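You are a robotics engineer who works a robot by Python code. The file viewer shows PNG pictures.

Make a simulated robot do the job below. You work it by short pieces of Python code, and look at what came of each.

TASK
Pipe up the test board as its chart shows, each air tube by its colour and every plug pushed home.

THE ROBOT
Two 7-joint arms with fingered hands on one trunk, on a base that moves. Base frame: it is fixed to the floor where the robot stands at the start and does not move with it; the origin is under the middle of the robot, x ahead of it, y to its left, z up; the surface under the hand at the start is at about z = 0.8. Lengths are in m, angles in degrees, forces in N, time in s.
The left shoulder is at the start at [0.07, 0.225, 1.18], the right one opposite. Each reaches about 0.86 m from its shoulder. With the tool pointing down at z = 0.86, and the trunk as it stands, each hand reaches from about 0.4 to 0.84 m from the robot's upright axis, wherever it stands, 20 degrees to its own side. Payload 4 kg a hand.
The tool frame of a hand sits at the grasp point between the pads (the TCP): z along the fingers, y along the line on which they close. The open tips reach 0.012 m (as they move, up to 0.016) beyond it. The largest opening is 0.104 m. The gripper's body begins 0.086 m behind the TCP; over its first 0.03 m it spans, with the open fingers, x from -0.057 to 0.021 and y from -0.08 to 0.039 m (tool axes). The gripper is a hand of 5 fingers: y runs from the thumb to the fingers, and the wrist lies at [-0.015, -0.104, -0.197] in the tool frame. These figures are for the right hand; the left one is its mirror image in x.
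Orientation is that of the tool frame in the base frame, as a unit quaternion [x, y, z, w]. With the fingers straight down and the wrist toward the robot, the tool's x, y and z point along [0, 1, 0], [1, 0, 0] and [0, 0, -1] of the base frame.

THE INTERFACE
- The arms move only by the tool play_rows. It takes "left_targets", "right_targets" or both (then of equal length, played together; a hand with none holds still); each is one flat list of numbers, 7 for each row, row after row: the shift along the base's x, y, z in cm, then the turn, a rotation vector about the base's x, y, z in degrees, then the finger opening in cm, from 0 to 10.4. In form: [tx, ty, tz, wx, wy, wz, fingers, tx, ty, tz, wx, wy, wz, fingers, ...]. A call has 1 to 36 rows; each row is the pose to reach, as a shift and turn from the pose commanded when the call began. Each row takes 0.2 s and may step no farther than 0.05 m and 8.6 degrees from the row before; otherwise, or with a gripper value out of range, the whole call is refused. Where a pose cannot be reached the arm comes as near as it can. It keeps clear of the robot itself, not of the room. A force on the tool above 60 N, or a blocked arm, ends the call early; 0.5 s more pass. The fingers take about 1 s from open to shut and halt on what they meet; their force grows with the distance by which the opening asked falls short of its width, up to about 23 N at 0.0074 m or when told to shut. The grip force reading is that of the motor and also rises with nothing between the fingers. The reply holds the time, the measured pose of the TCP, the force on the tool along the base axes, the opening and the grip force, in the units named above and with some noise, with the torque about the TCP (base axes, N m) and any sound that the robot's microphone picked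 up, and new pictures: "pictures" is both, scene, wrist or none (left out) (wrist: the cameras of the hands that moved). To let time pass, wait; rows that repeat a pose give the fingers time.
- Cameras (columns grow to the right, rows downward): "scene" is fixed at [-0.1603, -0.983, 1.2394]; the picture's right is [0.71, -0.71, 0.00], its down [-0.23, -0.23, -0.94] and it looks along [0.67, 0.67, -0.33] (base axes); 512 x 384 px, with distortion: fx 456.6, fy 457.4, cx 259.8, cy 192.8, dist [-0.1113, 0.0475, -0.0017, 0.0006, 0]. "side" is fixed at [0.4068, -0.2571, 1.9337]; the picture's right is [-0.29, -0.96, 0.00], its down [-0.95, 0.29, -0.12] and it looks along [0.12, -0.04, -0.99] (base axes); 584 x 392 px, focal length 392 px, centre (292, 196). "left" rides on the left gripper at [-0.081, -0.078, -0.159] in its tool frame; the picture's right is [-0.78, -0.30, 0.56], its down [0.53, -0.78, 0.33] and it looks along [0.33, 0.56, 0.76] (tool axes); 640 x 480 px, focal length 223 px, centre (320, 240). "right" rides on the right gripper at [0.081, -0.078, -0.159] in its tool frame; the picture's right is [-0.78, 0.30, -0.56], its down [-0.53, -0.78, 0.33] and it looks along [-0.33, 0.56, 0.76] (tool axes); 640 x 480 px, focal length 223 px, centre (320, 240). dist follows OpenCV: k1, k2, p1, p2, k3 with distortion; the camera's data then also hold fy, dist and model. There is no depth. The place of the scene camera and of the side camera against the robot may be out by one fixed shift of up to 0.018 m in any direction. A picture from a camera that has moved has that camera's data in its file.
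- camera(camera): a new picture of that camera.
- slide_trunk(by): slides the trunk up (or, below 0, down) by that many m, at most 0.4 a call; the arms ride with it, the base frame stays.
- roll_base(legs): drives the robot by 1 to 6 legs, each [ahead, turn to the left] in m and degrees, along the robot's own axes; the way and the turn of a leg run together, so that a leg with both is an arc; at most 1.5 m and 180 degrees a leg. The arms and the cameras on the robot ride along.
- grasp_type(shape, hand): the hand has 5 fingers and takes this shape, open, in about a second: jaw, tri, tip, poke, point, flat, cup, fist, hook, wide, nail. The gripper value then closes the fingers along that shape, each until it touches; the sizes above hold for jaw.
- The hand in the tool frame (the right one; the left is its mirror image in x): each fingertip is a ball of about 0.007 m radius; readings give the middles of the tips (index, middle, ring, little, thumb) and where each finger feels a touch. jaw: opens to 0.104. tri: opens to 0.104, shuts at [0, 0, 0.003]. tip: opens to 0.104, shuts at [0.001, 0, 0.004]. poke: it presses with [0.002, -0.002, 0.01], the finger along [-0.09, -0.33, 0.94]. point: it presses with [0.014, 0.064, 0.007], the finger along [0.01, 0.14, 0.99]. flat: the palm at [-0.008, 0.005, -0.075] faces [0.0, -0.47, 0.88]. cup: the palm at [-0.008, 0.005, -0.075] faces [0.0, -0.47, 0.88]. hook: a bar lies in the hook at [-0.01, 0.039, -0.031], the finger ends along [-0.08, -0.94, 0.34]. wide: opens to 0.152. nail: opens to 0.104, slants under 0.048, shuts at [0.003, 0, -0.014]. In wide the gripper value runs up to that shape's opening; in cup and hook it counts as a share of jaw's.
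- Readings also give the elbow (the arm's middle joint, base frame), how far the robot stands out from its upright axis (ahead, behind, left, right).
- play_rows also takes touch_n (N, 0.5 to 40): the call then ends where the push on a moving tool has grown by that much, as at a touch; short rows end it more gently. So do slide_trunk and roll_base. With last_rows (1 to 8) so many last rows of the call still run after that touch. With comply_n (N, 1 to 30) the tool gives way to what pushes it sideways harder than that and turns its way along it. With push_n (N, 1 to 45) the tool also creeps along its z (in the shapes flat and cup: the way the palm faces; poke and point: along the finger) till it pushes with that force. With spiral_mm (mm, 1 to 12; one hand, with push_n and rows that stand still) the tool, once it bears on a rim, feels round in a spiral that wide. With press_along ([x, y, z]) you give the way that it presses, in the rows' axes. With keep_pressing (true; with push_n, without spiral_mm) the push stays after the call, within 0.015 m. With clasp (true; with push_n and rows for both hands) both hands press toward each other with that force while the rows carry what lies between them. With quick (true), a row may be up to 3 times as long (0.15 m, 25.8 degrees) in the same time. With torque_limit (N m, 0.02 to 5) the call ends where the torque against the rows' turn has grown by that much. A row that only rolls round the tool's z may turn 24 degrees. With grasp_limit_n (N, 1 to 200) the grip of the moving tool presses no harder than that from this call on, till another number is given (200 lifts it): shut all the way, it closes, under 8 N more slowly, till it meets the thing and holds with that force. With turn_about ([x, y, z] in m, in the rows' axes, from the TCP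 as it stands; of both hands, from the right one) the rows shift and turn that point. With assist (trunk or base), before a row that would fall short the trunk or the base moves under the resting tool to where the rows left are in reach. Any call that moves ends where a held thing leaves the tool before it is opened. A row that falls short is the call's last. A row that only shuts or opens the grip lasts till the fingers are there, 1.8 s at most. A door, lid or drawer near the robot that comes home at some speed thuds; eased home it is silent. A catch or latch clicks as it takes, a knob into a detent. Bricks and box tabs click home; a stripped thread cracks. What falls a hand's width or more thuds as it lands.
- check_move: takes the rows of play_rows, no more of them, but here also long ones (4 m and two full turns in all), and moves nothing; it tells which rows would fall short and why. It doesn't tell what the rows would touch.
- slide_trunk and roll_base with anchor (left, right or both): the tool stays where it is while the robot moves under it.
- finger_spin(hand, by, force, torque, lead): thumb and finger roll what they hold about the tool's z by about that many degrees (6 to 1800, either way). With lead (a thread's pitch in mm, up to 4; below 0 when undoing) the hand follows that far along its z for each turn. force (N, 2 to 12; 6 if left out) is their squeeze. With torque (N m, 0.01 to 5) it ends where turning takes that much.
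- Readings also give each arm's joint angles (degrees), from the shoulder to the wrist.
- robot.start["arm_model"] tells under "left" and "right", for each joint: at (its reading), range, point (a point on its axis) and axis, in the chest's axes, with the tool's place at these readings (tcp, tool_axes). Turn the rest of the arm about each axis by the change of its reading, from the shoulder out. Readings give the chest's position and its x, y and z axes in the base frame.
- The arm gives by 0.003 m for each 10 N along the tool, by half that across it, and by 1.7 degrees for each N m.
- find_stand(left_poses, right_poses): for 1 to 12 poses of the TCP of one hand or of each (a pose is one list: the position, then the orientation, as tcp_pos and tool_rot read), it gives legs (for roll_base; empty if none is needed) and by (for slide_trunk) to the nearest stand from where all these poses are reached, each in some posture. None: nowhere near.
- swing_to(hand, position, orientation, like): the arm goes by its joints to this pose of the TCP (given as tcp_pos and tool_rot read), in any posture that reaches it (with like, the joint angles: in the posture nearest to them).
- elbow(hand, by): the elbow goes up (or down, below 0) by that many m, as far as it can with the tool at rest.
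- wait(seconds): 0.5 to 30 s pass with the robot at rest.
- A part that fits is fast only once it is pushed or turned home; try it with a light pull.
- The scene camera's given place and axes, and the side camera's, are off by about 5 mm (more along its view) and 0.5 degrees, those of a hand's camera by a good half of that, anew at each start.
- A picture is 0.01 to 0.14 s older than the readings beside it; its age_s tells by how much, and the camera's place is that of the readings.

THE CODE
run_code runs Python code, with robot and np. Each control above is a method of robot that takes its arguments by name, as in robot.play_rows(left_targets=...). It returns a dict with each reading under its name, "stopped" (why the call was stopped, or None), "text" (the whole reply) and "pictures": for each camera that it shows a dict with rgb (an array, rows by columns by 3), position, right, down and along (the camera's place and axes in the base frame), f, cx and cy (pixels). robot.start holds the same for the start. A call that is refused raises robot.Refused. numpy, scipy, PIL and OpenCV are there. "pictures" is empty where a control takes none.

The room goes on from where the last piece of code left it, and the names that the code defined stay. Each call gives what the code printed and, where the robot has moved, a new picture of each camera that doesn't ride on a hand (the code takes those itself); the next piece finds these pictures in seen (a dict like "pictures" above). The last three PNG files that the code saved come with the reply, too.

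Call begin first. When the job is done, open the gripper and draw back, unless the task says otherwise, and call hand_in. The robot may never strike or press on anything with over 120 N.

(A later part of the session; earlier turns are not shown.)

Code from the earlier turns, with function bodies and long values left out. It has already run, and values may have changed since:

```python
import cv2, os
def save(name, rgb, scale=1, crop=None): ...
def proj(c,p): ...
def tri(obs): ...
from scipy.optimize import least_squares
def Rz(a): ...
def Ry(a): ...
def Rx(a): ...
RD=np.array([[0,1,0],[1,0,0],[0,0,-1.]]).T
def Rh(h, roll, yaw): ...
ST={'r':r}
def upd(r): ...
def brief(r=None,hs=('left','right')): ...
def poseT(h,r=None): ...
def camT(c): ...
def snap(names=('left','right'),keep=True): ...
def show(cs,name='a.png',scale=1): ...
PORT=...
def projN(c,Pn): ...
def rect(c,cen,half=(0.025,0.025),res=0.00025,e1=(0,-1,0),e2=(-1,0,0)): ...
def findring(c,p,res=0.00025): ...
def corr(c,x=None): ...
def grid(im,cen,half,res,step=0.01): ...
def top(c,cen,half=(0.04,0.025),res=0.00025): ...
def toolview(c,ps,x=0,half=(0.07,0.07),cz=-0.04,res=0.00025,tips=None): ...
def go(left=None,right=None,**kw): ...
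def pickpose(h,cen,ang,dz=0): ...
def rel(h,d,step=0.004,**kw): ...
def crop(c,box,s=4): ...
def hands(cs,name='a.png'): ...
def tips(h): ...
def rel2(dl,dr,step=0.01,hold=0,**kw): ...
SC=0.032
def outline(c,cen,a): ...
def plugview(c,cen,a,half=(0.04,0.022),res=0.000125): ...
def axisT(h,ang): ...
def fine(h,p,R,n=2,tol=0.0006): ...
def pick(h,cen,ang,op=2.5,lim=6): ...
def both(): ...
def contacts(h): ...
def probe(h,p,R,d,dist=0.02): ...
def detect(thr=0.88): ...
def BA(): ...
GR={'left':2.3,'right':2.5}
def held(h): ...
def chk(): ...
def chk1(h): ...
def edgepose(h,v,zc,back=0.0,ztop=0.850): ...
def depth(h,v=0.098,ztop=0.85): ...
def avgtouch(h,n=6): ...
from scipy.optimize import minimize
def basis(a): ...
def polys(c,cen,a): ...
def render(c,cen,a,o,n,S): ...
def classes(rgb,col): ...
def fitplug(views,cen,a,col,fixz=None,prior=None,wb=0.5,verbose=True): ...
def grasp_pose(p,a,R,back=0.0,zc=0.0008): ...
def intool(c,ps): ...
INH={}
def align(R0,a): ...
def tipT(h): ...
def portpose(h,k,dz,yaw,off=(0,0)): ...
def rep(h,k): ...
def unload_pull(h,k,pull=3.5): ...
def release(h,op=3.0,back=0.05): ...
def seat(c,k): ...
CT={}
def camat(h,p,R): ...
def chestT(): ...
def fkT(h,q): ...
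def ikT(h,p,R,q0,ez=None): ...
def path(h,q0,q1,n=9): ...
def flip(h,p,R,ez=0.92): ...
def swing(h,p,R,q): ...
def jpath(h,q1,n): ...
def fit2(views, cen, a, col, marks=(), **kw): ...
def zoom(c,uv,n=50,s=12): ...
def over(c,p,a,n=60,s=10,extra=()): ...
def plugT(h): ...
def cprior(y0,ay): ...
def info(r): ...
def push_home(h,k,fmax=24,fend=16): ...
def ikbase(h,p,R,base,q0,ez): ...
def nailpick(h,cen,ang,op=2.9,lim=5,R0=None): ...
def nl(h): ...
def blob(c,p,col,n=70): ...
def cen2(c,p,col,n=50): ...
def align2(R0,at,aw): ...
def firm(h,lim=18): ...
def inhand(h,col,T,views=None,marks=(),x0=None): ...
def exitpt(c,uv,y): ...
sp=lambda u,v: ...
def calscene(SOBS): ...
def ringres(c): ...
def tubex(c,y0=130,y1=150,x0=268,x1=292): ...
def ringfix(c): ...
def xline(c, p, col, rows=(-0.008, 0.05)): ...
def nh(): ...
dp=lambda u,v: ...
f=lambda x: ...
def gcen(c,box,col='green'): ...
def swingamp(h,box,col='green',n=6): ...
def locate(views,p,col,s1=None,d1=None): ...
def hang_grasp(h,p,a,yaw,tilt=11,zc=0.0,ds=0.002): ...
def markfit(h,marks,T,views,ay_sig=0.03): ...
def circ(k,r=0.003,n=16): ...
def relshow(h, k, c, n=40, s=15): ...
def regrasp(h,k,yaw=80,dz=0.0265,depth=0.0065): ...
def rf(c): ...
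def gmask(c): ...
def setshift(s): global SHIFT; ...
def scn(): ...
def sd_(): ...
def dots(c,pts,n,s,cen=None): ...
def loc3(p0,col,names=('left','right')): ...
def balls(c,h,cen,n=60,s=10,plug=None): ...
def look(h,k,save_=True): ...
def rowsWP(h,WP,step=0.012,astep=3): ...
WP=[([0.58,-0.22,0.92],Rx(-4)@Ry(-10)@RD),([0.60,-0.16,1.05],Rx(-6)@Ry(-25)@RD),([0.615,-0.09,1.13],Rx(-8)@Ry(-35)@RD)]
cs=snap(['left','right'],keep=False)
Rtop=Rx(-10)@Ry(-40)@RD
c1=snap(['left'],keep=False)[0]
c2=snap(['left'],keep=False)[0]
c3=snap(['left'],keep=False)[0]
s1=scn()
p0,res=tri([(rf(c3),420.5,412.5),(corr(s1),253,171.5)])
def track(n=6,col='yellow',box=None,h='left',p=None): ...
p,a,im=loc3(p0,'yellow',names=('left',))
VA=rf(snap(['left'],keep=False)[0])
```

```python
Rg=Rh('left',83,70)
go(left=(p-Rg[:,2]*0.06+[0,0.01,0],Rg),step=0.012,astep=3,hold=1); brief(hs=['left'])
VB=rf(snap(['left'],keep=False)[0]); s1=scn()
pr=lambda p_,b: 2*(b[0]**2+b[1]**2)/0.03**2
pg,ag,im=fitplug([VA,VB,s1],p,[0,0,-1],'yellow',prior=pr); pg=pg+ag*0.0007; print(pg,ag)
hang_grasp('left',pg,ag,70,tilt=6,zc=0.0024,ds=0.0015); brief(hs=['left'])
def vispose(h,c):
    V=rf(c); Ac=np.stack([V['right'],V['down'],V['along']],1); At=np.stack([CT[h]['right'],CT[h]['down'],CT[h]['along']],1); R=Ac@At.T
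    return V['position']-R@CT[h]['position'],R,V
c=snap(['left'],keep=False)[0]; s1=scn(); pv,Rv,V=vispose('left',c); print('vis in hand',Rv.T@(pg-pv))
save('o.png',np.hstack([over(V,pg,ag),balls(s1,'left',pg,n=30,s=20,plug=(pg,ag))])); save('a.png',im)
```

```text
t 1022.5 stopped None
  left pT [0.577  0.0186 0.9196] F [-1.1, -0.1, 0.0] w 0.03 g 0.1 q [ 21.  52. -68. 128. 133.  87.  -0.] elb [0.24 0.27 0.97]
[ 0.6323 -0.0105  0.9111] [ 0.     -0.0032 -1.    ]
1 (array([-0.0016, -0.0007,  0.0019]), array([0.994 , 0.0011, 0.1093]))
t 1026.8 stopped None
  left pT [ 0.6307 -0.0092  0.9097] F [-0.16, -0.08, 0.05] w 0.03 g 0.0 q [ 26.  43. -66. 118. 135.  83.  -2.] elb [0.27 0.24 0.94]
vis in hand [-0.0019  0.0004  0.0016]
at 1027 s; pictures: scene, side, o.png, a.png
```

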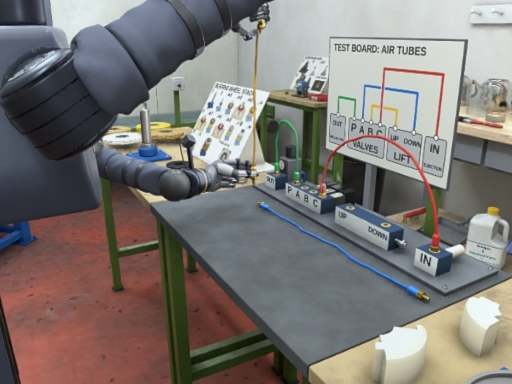

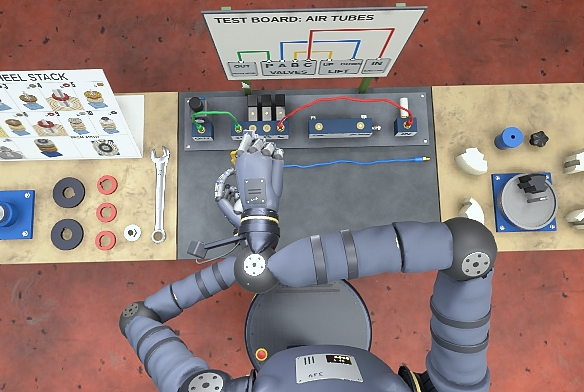

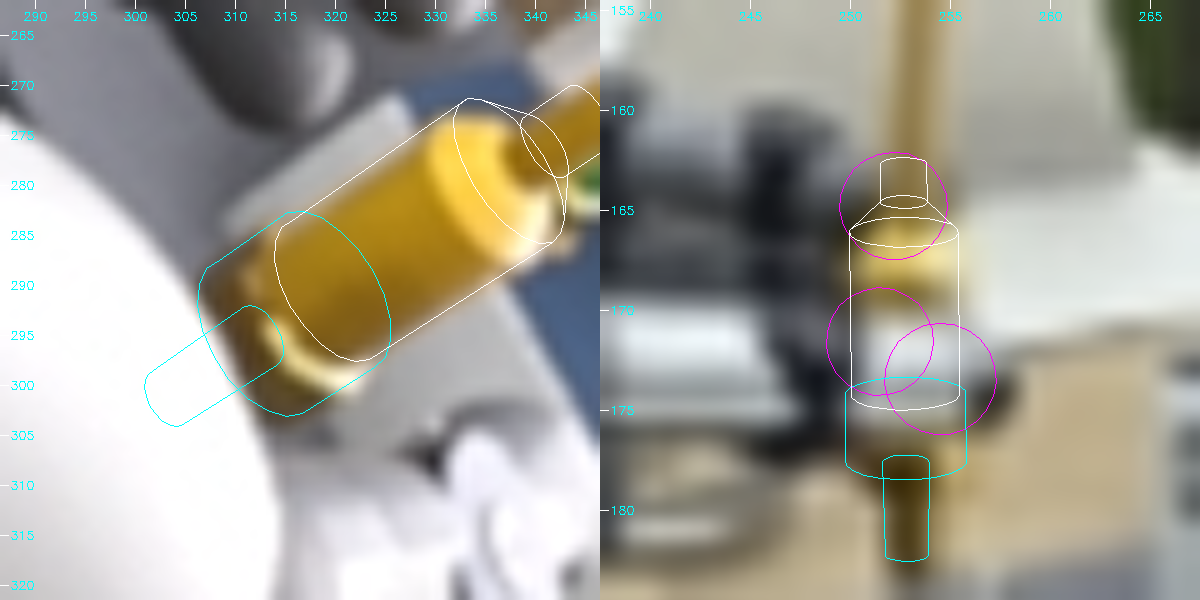

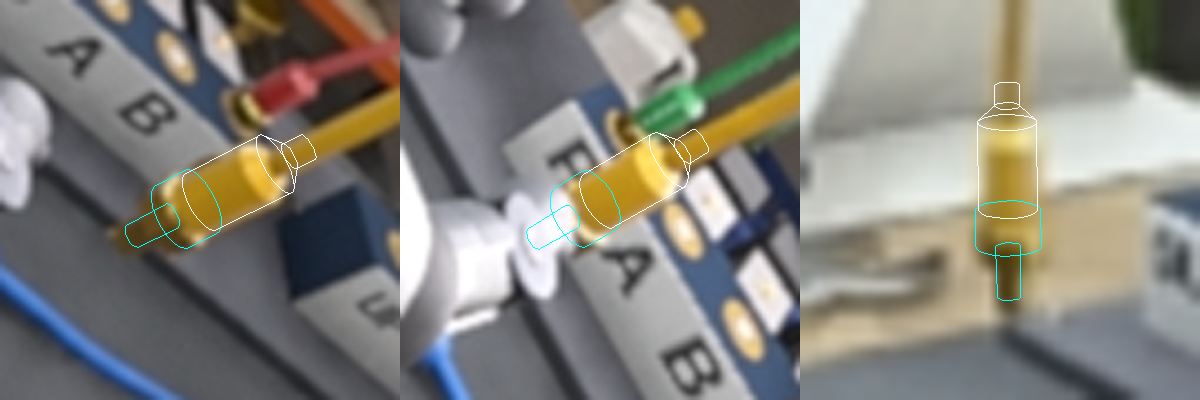

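```python
rel('left',[0,0,-0.0028],hold=2); c=snap(['left'],keep=False)[0]; pg=pg-[0,0,0.003]
rel('left',[0,0,0],hold=2,g=0.0,grasp_limit_n=5); tips('left'); T=avgtouch('left',6); print(T)
c2=snap(['left'],keep=False)[0]; s1=scn()
INH['left']=(np.array([-0.0015,-0.0016,0.0028]),np.array([0.996,0.0,0.09]))
def own(h,c,n=60,s=10):
    d=dict(CT[h]); d['rgb']=c['rgb']; d['name']='none'; return over(d,INH[h][0],INH[h][1],n=n,s=s)
save('o.png',np.hstack([own('left',c),own('left',c2),balls(s1,'left',pg,n=30,s=20,plug=plugT('left'))]))
```

```text
left tips [[-0.0098, 0.0114, 0.0043], [0.0078, 0.0115, 0.0039], [0.0, -0.0147, 0.0036]] touch [[-0.0077, 0.0056, 0.0026], [0.0078, 0.0062, 0.0046], None, None, [-0.0013, -0.0094, 0.0036]]
[[-0.0091  0.006   0.0041]
 [ 0.0089  0.0062  0.004 ]
 [-0.0003 -0.009   0.004 ]]
at 1032 s; pictures: scene, side, o.png
```

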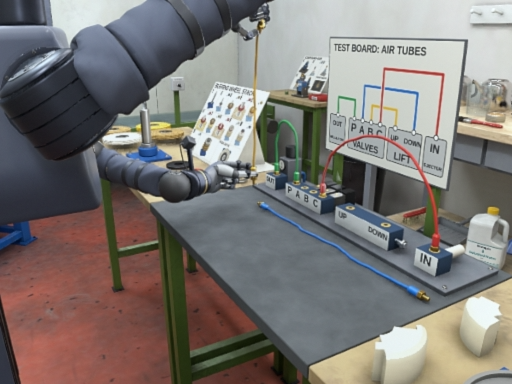

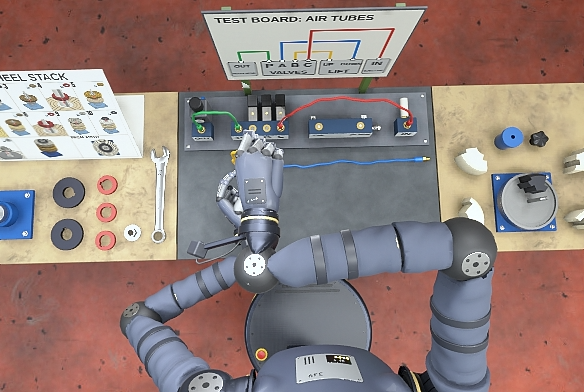

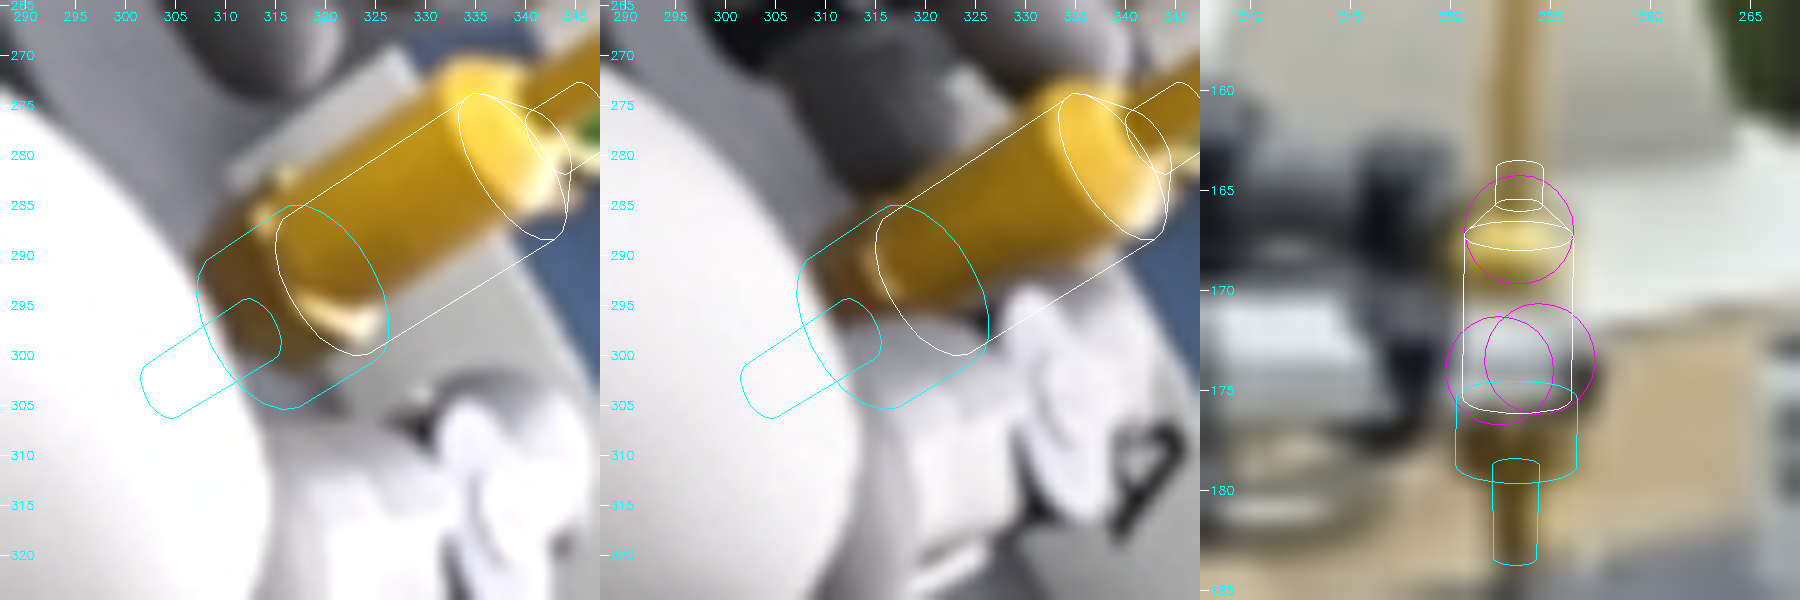

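```python
rel('left',[0,0,0],hold=3,grasp_limit_n=10); rel('left',[0,0,0],hold=3,grasp_limit_n=15); print(avgtouch('left',4)); chk()
INH['left']=(np.array([-0.0010,-0.0009,0.0032]),np.array([0.997,0.0,0.075]))
qr=np.array(ST['r']['right_joint angles'])
for k in ('UP','DOWN'):
    for yaw in (65,75,85):
        for ez in (0.9,0.97):
            q,e=ikT('right',PORT[k]+[0,0,0.02],Rh('right',82,yaw),np.array([48,23,-73,101,-15,-67,151.]),ez=ez); print(k,yaw,np.round(q),round(e,2),np.round(fkT('right',q)[2][3],2))
go(right=(np.array([0.635,-0.18,1.17]),Rx(5)@Ry(-30)@RD),step=0.01,astep=2.5); chk()
go(right=(np.array([0.66,-0.24,1.08]),Rz(-15)@Rx(28)@Ry(-15)@RD),left=(np.array([0.67,-0.04,0.92]),Rh('left',83,74)),step=0.01,astep=2.5); chk()
both(); cs=snap(['left','right'],keep=False); show(cs,'h.png')
```

```text
[[-0.0094  0.0066  0.0043]
 [ 0.0091  0.0063  0.0041]
 [ 0.0001 -0.0089  0.0038]]
UP 65 [ 34.   6. -56.  74. -52. -62. 171.] 0.0 [ 0.34 -0.44  0.9 ]
UP 65 [ 35.   7. -58.  75. -50. -63. 172.] 0.01 [ 0.34 -0.45  0.9 ]
UP 75 [ 34.  -2. -52.  68. -58. -70. 172.] 0.0 [ 0.34 -0.4   0.9 ]
UP 75 [ 34.  -2. -53.  68. -57. -70. 172.] 0.01 [ 0.34 -0.4   0.9 ]
UP 85 [ 30. -16. -34.  58. -79. -69. 172.] 0.0 [ 0.32 -0.32  0.9 ]
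UP 85 [ 26. -23. -21.  58. -92. -61. 171.] 0.01 [ 0.3  -0.29  0.9 ]
DOWN 65 [ 29.  21. -49.  85. -47. -54. 170.] 0.0 [ 0.31 -0.53  0.9 ]
DOWN 65 [ 31.  23. -53.  85. -45. -56. 172.] 0.01 [ 0.32 -0.54  0.91]
DOWN 75 [ 32.  16. -52.  81. -49. -67. 172.] 0.0 [ 0.32 -0.5   0.9 ]
DOWN 75 [ 32.  16. -53.  81. -48. -67. 172.] 0.01 [ 0.33 -0.51  0.9 ]
DOWN 85 [ 32.   9. -50.  75. -54. -75. 172.] 0.0 [ 0.33 -0.46  0.9 ]
DOWN 85 [ 32.   9. -50.  75. -53. -75. 172.] 0.01 [ 0.33 -0.46  0.9 ]
t 1041.9 stopped None
  left pT [ 0.6713 -0.0393  0.9197] F [-0.3, 0.1, -0.1] w 0.0069 g 14.9 q [ 31.  34. -65. 110. 138.  86.  -7.] elb [0.31 0.19 0.93]
  right pT [ 0.6598 -0.2395  1.0818] F [-0.3, 0.3, 0.6] w 0.0099 g 8.2 q [ 92.  33. -83. 116.  40. -84. 112.] elb [ 0.43 -0.59  1.18]
   left tips [[-0.0098, 0.0114, 0.0043], [0.0092, 0.011, 0.003], [0.0001, -0.0137, 0.0028]] touch [[-0.0098, 0.0059, 0.0041], [0.009, 0.0054, 0.0036], None, None, [0.0002, -0.0088, 0.0038]]
   right tips [[0.0026, 0.0108, -0.0141], [-0.0076, -0.002, -0.0579], [0.0035, -0.0139, -0.0154]] touch [[0.0028, 0.0077, -0.0137], None, None, None, [0.0031, -0.0079, -0.0145]]
at 1042 s; pictures: scene, side, h.png
```

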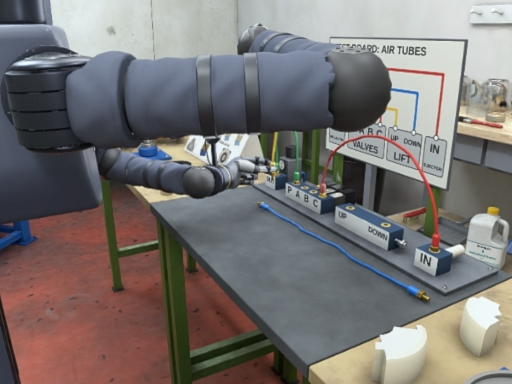

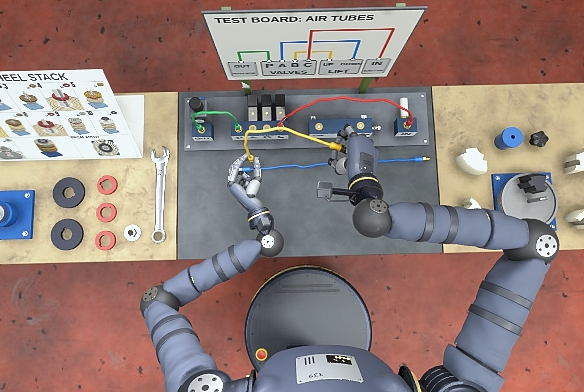

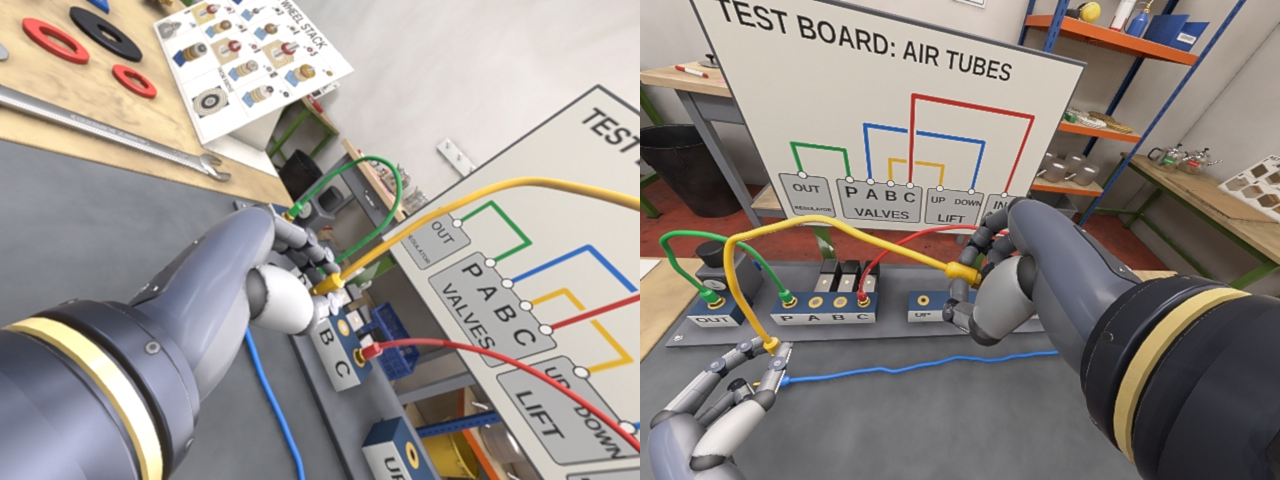

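```python
pl,Rl=portpose('left','B',0.025,82)
go(right=(np.array([0.675,-0.265,0.965]),Rh('right',60,40)),left=(pl+[-0.045,0.005,0.005],Rl),step=0.007,astep=2); chk()
pl,Rl=portpose('left','B',0.014,82)
go(left=(pl+[0,0,0.008],Rl),step=0.005); go(left=(pl,Rl),step=0.004,hold=2); both(); chk(); rep('left','B')
look('left','B'); show(ST['V'],'h.png')
```

```text
t 1049.9 stopped None
  left pT [ 0.7703 -0.077   0.8954] F [0.01, 0.24, -0.54] w 0.0069 g 15.4 q [ 40.  15. -64.  78. 135.  83.  -0.] elb [0.37 0.08 0.93]
  right pT [ 0.6751 -0.2654  0.9653] F [0.05, 0.32, -0.52] w 0.0099 g 7.5 q [ 65.  41. -83. 118.   4. -68. 151.] elb [ 0.38 -0.63  1.06]
   left tips [[-0.0098, 0.0114, 0.0043], [0.0092, 0.011, 0.003], [0.0001, -0.0137, 0.0028]] touch [[-0.0093, 0.0068, 0.0039], [0.0083, 0.0061, 0.0033], None, None, [-0.0005, -0.0098, 0.0037]]
   right tips [[0.0026, 0.0108, -0.0141], [-0.0076, -0.002, -0.0579], [0.0035, -0.0139, -0.0154]] touch [[0.0022, 0.007, -0.0141], None, None, None, [0.0026, -0.008, -0.0133]]
left B tip-port mm [-0.9  1.7 13.7] axis [-0.     0.002 -1.   ] F [-0.1  0.2 -0.5] w 0.0069 g 15.4 | None []
{} {'B': array([0. , 0.3])}
 vis tip-port [-0.1 -0.9 14.1]  read [-0.9  1.7 13.7]
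 J [array([-0.01, -0.56]), array([-0.54,  0.32]), array([-0.43, -0.23])] port px [224.3 330.7] tip px [218.6 327.1]
at 1050 s; pictures: scene, side, o.png, h.png
```

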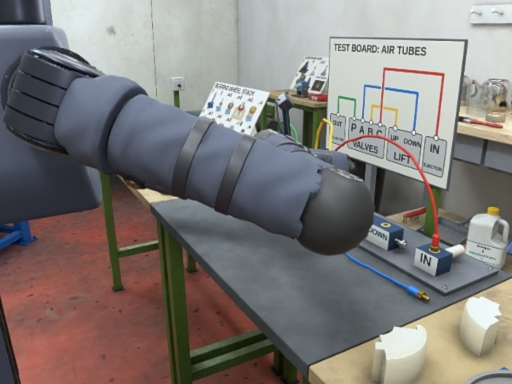

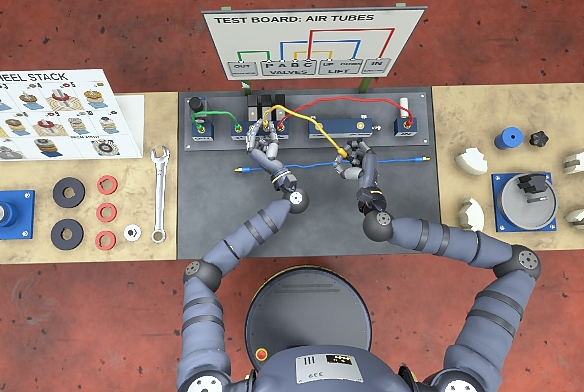

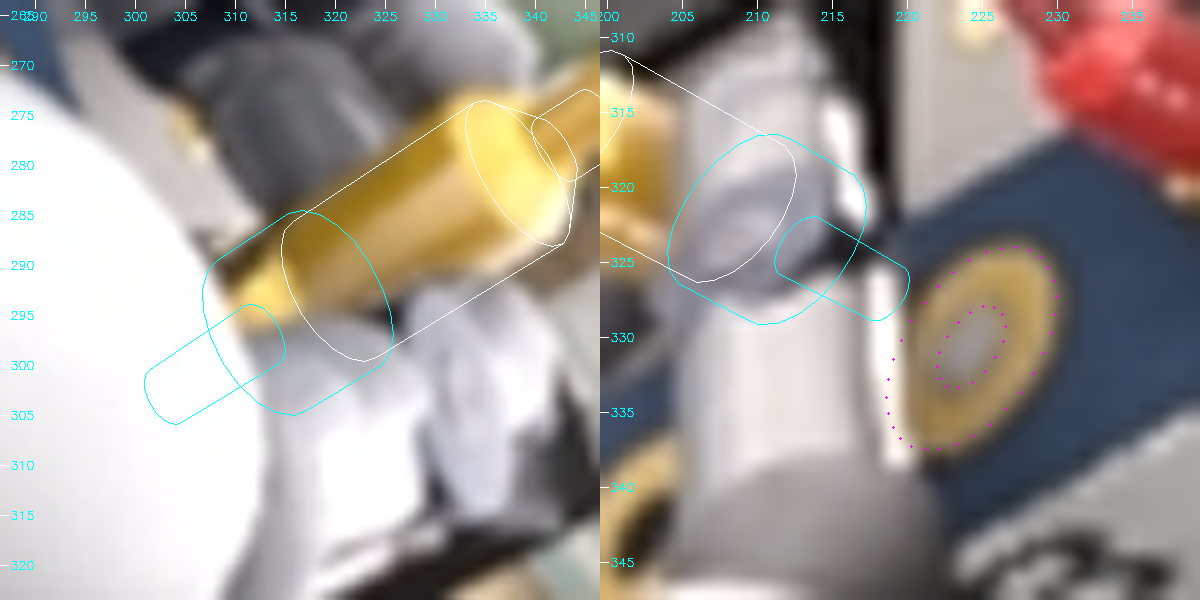

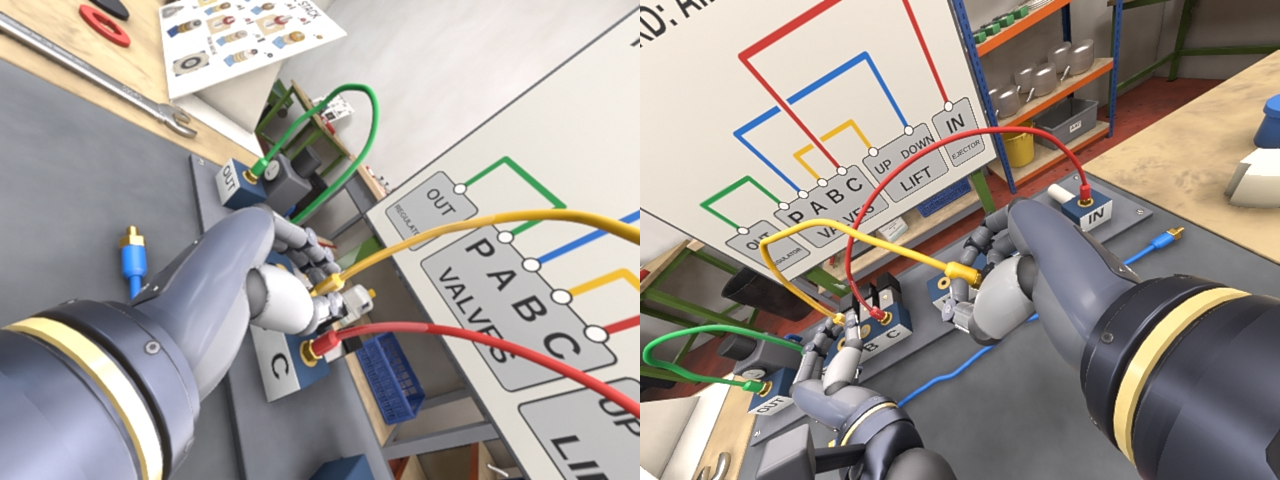

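```python
SEAT={'IN':'red','C':'red','OUT':'green','P':'green'}
def findplug(cc,k):
    p=PORT[k]+[0,0,SC-0.0125]; a=np.array([0,0,-1.]); uv=proj(cc,p); dist=(p-cc['position'])@cc['along']
    if dist<0.03 or not(30<uv[0]<610 and 30<uv[1]<450): return None
    n=int(0.06*cc['f']/dist); o=np.round(uv-n/2).astype(int)
    pad=cv2.copyMakeBorder(np.array(cc['rgb']),n,n,n,n,cv2.BORDER_CONSTANT,value=0); roi=pad[o[1]+n:o[1]+2*n,o[0]+n:o[0]+2*n]; m=classes(roi,SEAT[k])[0]
    r1,r2=render(cc,p,a,o,n,4); r1=r1.astype(np.float32); W=cv2.dilate((r1>0.3).astype(np.uint8),np.ones((9,9),np.uint8))
    def cost(x):
        t=cv2.warpAffine(r1,np.float32([[1,0,x[0]],[0,1,x[1]]]),(n,n)); return (((t-m)*W)**2).sum()
    R_=minimize(cost,[0,0],method='Nelder-Mead',options=dict(initial_simplex=[[0,0],[1.5,0],[0,1.5]],xatol=0.05,fatol=0.01)); q=1-R_.fun/r1.sum()
    return p,uv+R_.x,q,R_.x
def ringfix(c,verbose=False):
    cc=corr(c); cc['name']='none'; O=[]
    for k,P_ in PORT.items():
        if k in SEAT:
            if SEAT[k]=='yellow': continue
            z=findplug(cc,k)
            if z is not None:
                if verbose: print('  plug',k,np.round(z[3],1),round(z[2],2))
                if z[2]>0.8 and np.linalg.norm(z[3])<5: O.append((z[0],z[1],0.5))
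            continue
        uv=proj(cc,P_); d=P_-cc['position']
        if d@cc['along']<0.03 or not(20<uv[0]<620 and 20<uv[1]<460): continue
        s,uv2,im,ij=findring(cc,P_)
        if s>0.86 and np.hypot(ij[0]-100,ij[1]-100)<28:
            O.append((P_,uv2,0.25))
            if verbose: print('  ring',k,np.round(uv2-uv,1))
    if not O: return cc
    f=lambda x: np.r_[np.ravel([(proj(corr(cc,x),P_)-uv)/sg for P_,uv,sg in O]),x[:3]/0.0009,x[3:]/0.004]
    s=least_squares(f,np.zeros(6),x_scale=0.001); return corr(cc,s.x)
go(right=(np.array([0.695,-0.26,0.905]),Rh('right',70,42)),step=0.007,astep=2,hold=1); chk(); both()
cs=snap(['left','right'],keep=False)
for c in cs: print(c['name']); ringfix(c,True)
look('left','B'); show(ST['V'],'h.png')
```

```text
t 1052.3 stopped None
  left pT [ 0.7703 -0.077   0.8955] F [-0.5, -0.4, -0.8] w 0.0069 g 14.7 q [ 40.  15. -64.  78. 135.  83.  -0.] elb [0.37 0.09 0.93]
  right pT [ 0.6944 -0.2611  0.9044] F [0.2, 0.0, -0.4] w 0.0099 g 7.9 q [ 41.  35. -68. 107. -19. -56. 155.] elb [ 0.33 -0.6   0.96]
   left tips [[-0.0098, 0.0114, 0.0043], [0.0092, 0.011, 0.003], [0.0008, -0.0141, 0.0028]] touch [[-0.0079, 0.006, 0.0044], [0.0087, 0.0057, 0.0041], None, None, [0.0001, -0.0089, 0.004]]
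   right tips [[0.0026, 0.0108, -0.0141], [-0.0076, -0.002, -0.0579], [0.0035, -0.0139, -0.0154]] touch [[0.0026, 0.007, -0.0141], None, None, None, [0.003, -0.0079, -0.014]]
left
  plug OUT [ 2.3 -1.3] 0.87
  plug P [ 18.3 -19.2] 0.95
  plug C [ 2.5 -1.5] 0.9
right
  plug OUT [-1.7 -0.3] 0.87
  plug P [1.5 1.5] 0.11
  ring B [-0.5 -0. ]
  plug C [-2.5  0.2] 0.83
  plug IN [ 0.4 -1.4] 0.9
{} {'B': array([-0.5, -0. ])}
 vis tip-port [-1.3 -1.2 12.1]  read [-0.9  1.7 13.8]
 J [array([ 0.04, -0.62]), array([-0.54,  0.43]), array([-0.59, -0.25])] port px [218.3 341.6] tip px [211.7 338.7]
at 1052 s; pictures: scene, side, o.png, h.png
```

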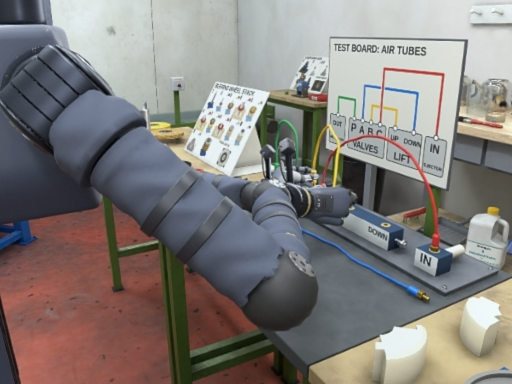

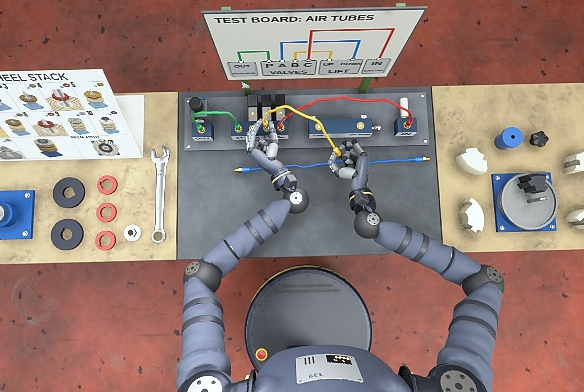

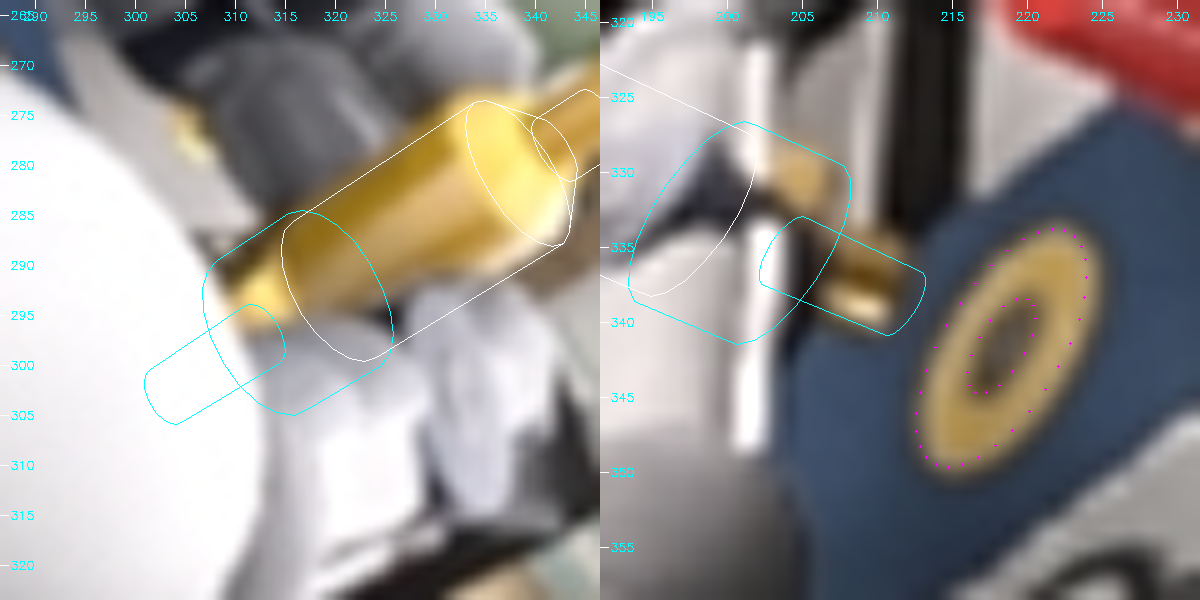

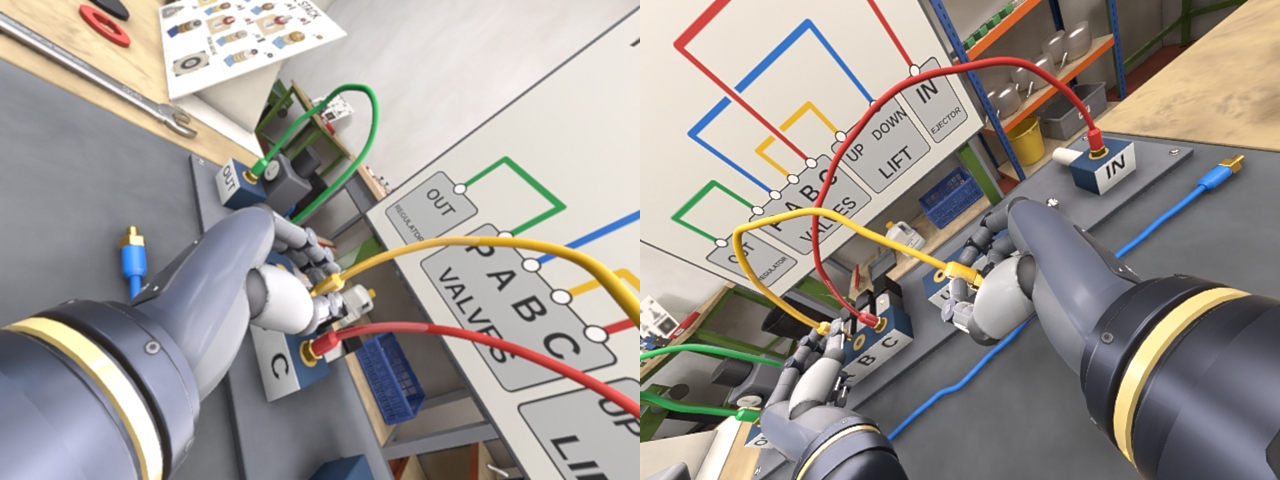

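```python
def ringfix(c,verbose=False):
    cc=corr(c); cc['name']='none'; O=[]
    for k,P_ in PORT.items():
        if k in SEAT:
            if SEAT[k]=='yellow': continue
            z=findplug(cc,k)
            if z is not None and z[2]>0.8 and np.linalg.norm(z[3])<5:
                t=proj(cc,z[0]+[0,0,0.001])-proj(cc,z[0]); t/=np.linalg.norm(t); n_=np.array([-t[1],t[0]])
                O.append((z[0],z[1],np.array([n_/0.3,t/5])))
                if verbose: print('  plug',k,'perp',round(n_@z[3],1),'along',round(t@z[3],1))
            continue
        uv=proj(cc,P_); d=P_-cc['position']
        if d@cc['along']<0.03 or not(20<uv[0]<620 and 20<uv[1]<460): continue
        s,uv2,im,ij=findring(cc,P_)
        if s>0.86 and np.hypot(ij[0]-100,ij[1]-100)<28:
            O.append((P_,uv2,np.eye(2)/0.25))
            if verbose: print('  ring',k,np.round(uv2-uv,1))
    if not O: return cc
    f=lambda x: np.r_[np.ravel([W@(proj(corr(cc,x),P_)-uv) for P_,uv,W in O]),x[:3]/0.0009,x[3:]/0.004]
    s=least_squares(f,np.zeros(6),x_scale=0.001); return corr(cc,s.x)
r=rel('left',[0,0.0007,-0.010],step=0.003,hold=2); rep('left','B'); tips('left')
look('left','B'); ringfix(snap(['left'],keep=False)[0],True);
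```

```text
left B tip-port mm [-0.4  2.5  3.3] axis [-0.     0.002 -1.   ] F [-0.   0.2 -0.4] w 0.0069 g 14.8 | None []
   left tips [[-0.0098, 0.0114, 0.0043], [0.0092, 0.011, 0.003], [0.0008, -0.0141, 0.0028]] touch [[-0.008, 0.0063, 0.0042], [0.0083, 0.0058, 0.0038], None, None, [0.0002, -0.0094, 0.0043]]
{} {'B': array([-0.6, -0.1])}
 vis tip-port [-1.5  0.1  1.8]  read [-0.4  2.5  3.3]
 J [array([ 0.04, -0.62]), array([-0.54,  0.43]), array([-0.58, -0.25])] port px [218.6 342.1] tip px [217.4 342.7]
  plug OUT perp 0.0 along 2.0
  plug C perp -2.8 along 1.8
at 1054 s; pictures: scene, side, o.png
```

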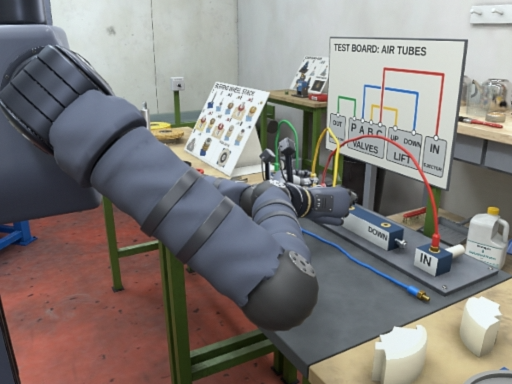

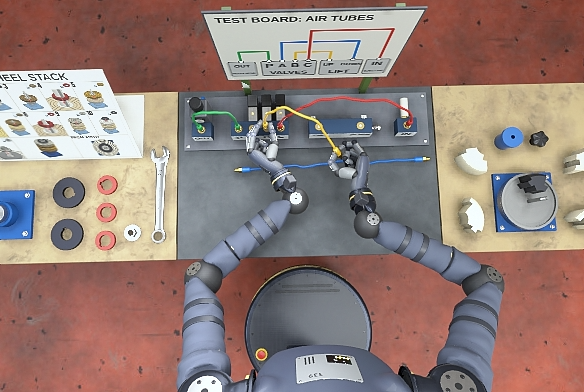

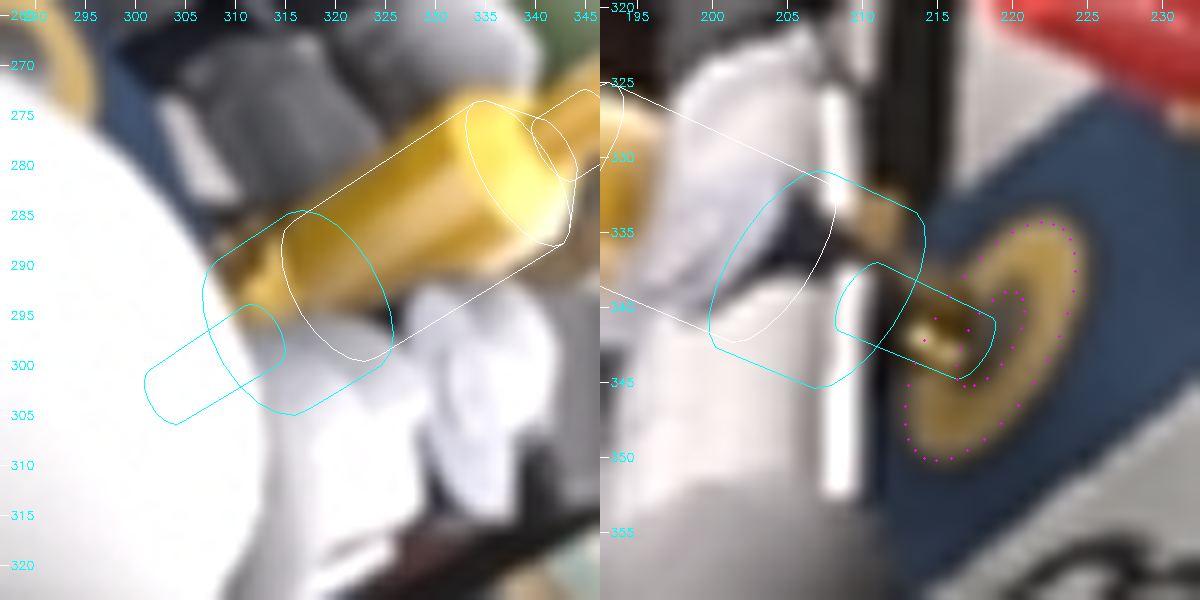

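```python
r=rel('left',[0,-0.0004,-0.010],step=0.0012,touch_n=2.5); rep('left','B'); tips('left'); i1=look('left','B')
r=rel('left',[0,0,0],hold=6,push_n=3.5,press_along=[0,0,-1]); rep('left','B'); tips('left'); i2=look('left','B')
save('o.png',np.vstack([i1,i2]))
```

```text
left B tip-port mm [-0.4  0.4 -2.8] axis [-0.     0.002 -1.   ] F [ 0.1 -0.2  0.8] w 0.0069 g 15.4 | stopped in row 9 (left hand): the force on the tool changed by as much as was asked; the commanded pose now lies on the row's line, as far along as the tool got []
   left tips [[-0.0098, 0.0114, 0.0043], [0.0088, 0.011, 0.0049], [0.0008, -0.0138, 0.0034]] touch [[-0.0105, 0.0056, 0.0033], [0.0091, 0.0056, 0.0033], None, None, [0.0005, -0.0089, 0.0037]]
{} {}
 vis tip-port [-1.9 -1.3 -2.6]  read [-0.4  0.4 -2.8]
 J [array([ 0.04, -0.62]), array([-0.54,  0.43]), array([-0.58, -0.25])] port px [218.6 342.4] tip px [220.7 343.7]
left B tip-port mm [-0.2 -0.2 -3.1] axis [ 0.001  0.002 -1.   ] F [-0.1 -0.2  2.3] w 0.0075 g 14.8 | None []
   left tips [[-0.0087, 0.0095, 0.0046], [0.0083, 0.0112, 0.0042], [0.0008, -0.0138, 0.0034]] touch [[-0.0092, 0.0064, 0.0041], [0.0082, 0.006, 0.0042], None, None, [-0.0006, -0.0091, 0.0047]]
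{} {}
 vis tip-port [-1.3 -1.3 -5.8]  read [-0.2 -0.2 -3.1]
 J [array([ 0.04, -0.62]), array([-0.54,  0.43]), array([-0.58, -0.25])] port px [218.7 342.4] tip px [222.7 344.1]
at 1058 s; pictures: scene, side, o.png
```

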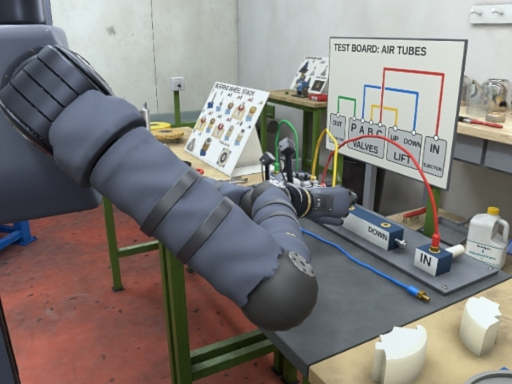

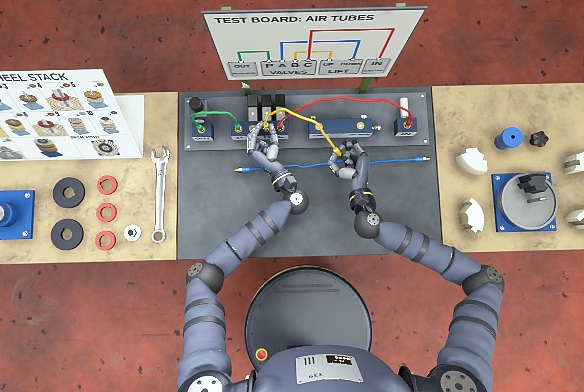

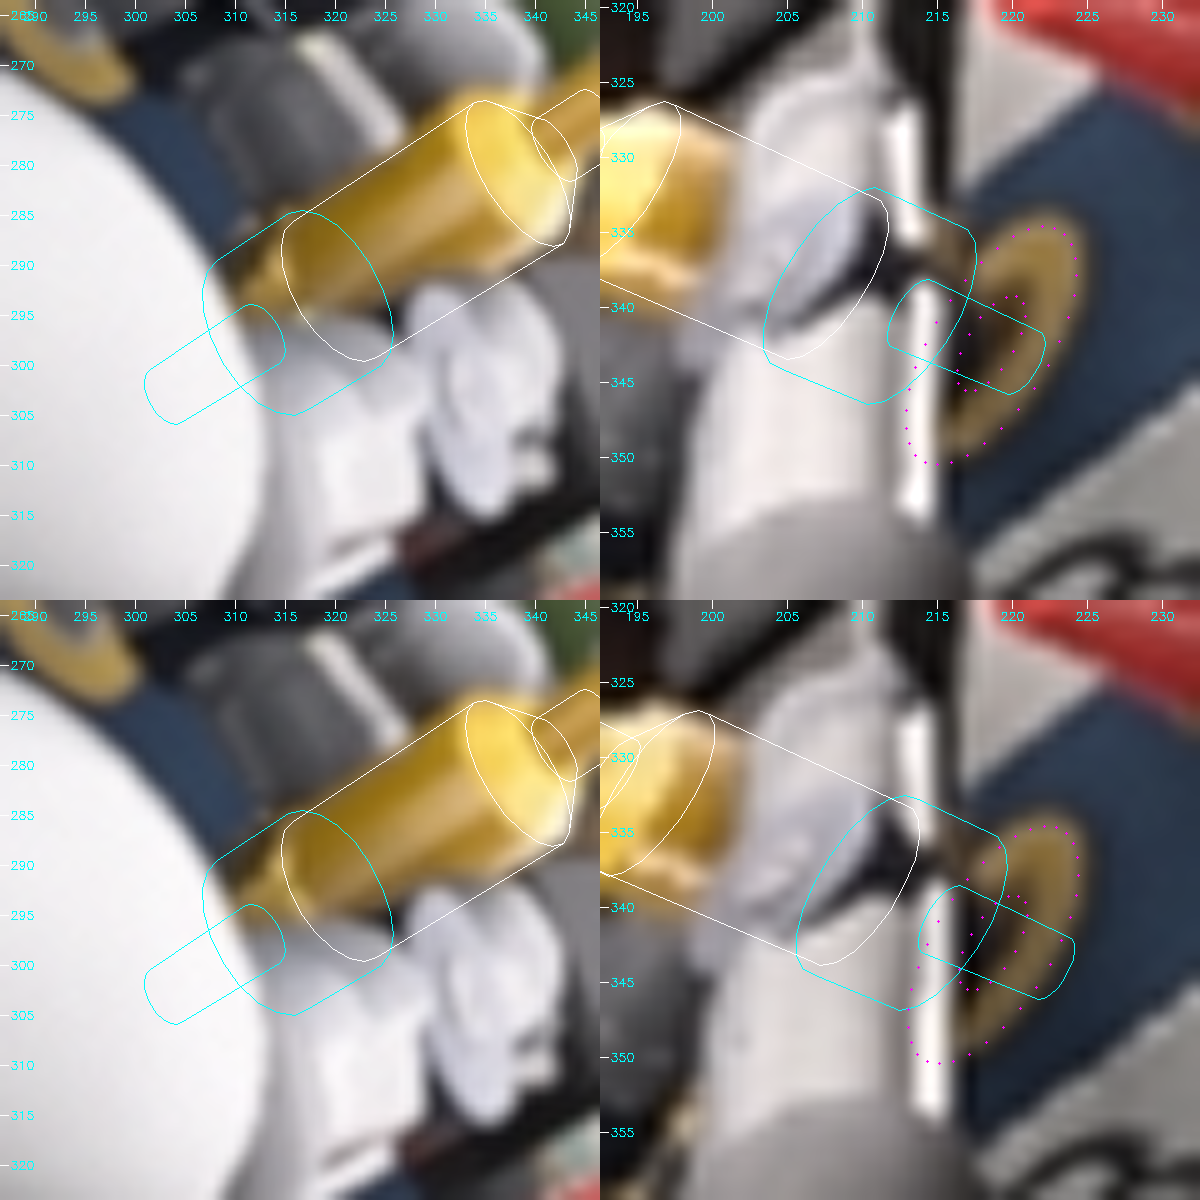

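```python
for i in range(6):
    r=rel('left',[0,0,-0.0015],hold=2); rep('left','B'); tips('left')
    if r['left_mean force'][2]>6 or not held('left'): break
look('left','B');
```

```text
left B tip-port mm [-1.2  0.7 -3.8] axis [ 0.001  0.002 -1.   ] F [-0.5  0.3  4.4] w 0.0075 g 15.3 | None []
   left tips [[-0.0087, 0.0095, 0.0046], [0.0083, 0.0112, 0.0042], [0.0008, -0.0138, 0.0034]] touch [[-0.0092, 0.0061, 0.0036], [0.0082, 0.0059, 0.0039], None, None, [0.0003, -0.0093, 0.0036]]
left B tip-port mm [-1.4  1.2 -5.4] axis [ 0.001  0.002 -1.   ] F [-0.2 -0.5  5.7] w 0.0073 g 14.5 | None []
   left tips [[-0.0087, 0.0095, 0.0046], [0.0083, 0.0112, 0.0042], [0.0008, -0.0138, 0.0034]] touch [[-0.0095, 0.0057, 0.004], [0.0072, 0.0066, 0.0044], None, None, [-0.0003, -0.0089, 0.0036]]
left B tip-port mm [-0.7  0.4 -6.2] axis [ 0.001  0.004 -1.   ] F [0.2 0.4 5.6] w 0.0073 g 14.7 | None []
   left tips [[-0.0087, 0.0095, 0.0046], [0.0083, 0.0112, 0.0042], [0.0008, -0.0138, 0.0034]] touch [[-0.0091, 0.0064, 0.0041], [0.0082, 0.0056, 0.0038], None, None, [-0.0004, -0.0093, 0.0036]]
left B tip-port mm [ 0.5  0.1 -6.7] axis [ 0.003  0.001 -1.   ] F [-1.1  0.7  6.8] w 0.0073 g 14.7 | None []
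   left tips [[-0.0095, 0.0114, 0.0035], [0.0083, 0.0112, 0.0042], [-0.0008, -0.0142, 0.0028]] touch [[-0.0098, 0.0061, 0.0041], [0.0085, 0.0062, 0.0041], None, None, [-0.0012, -0.0086, 0.0038]]
{} {}
 vis tip-port [-0.3 -1.  -8.9]  read [ 0.5  0.1 -6.7]
 J [array([ 0.04, -0.62]), array([-0.54,  0.43]), array([-0.58, -0.26])] port px [218.4 341.9] tip px [224.  343.9]
at 1060 s; pictures: scene, side, o.png
```

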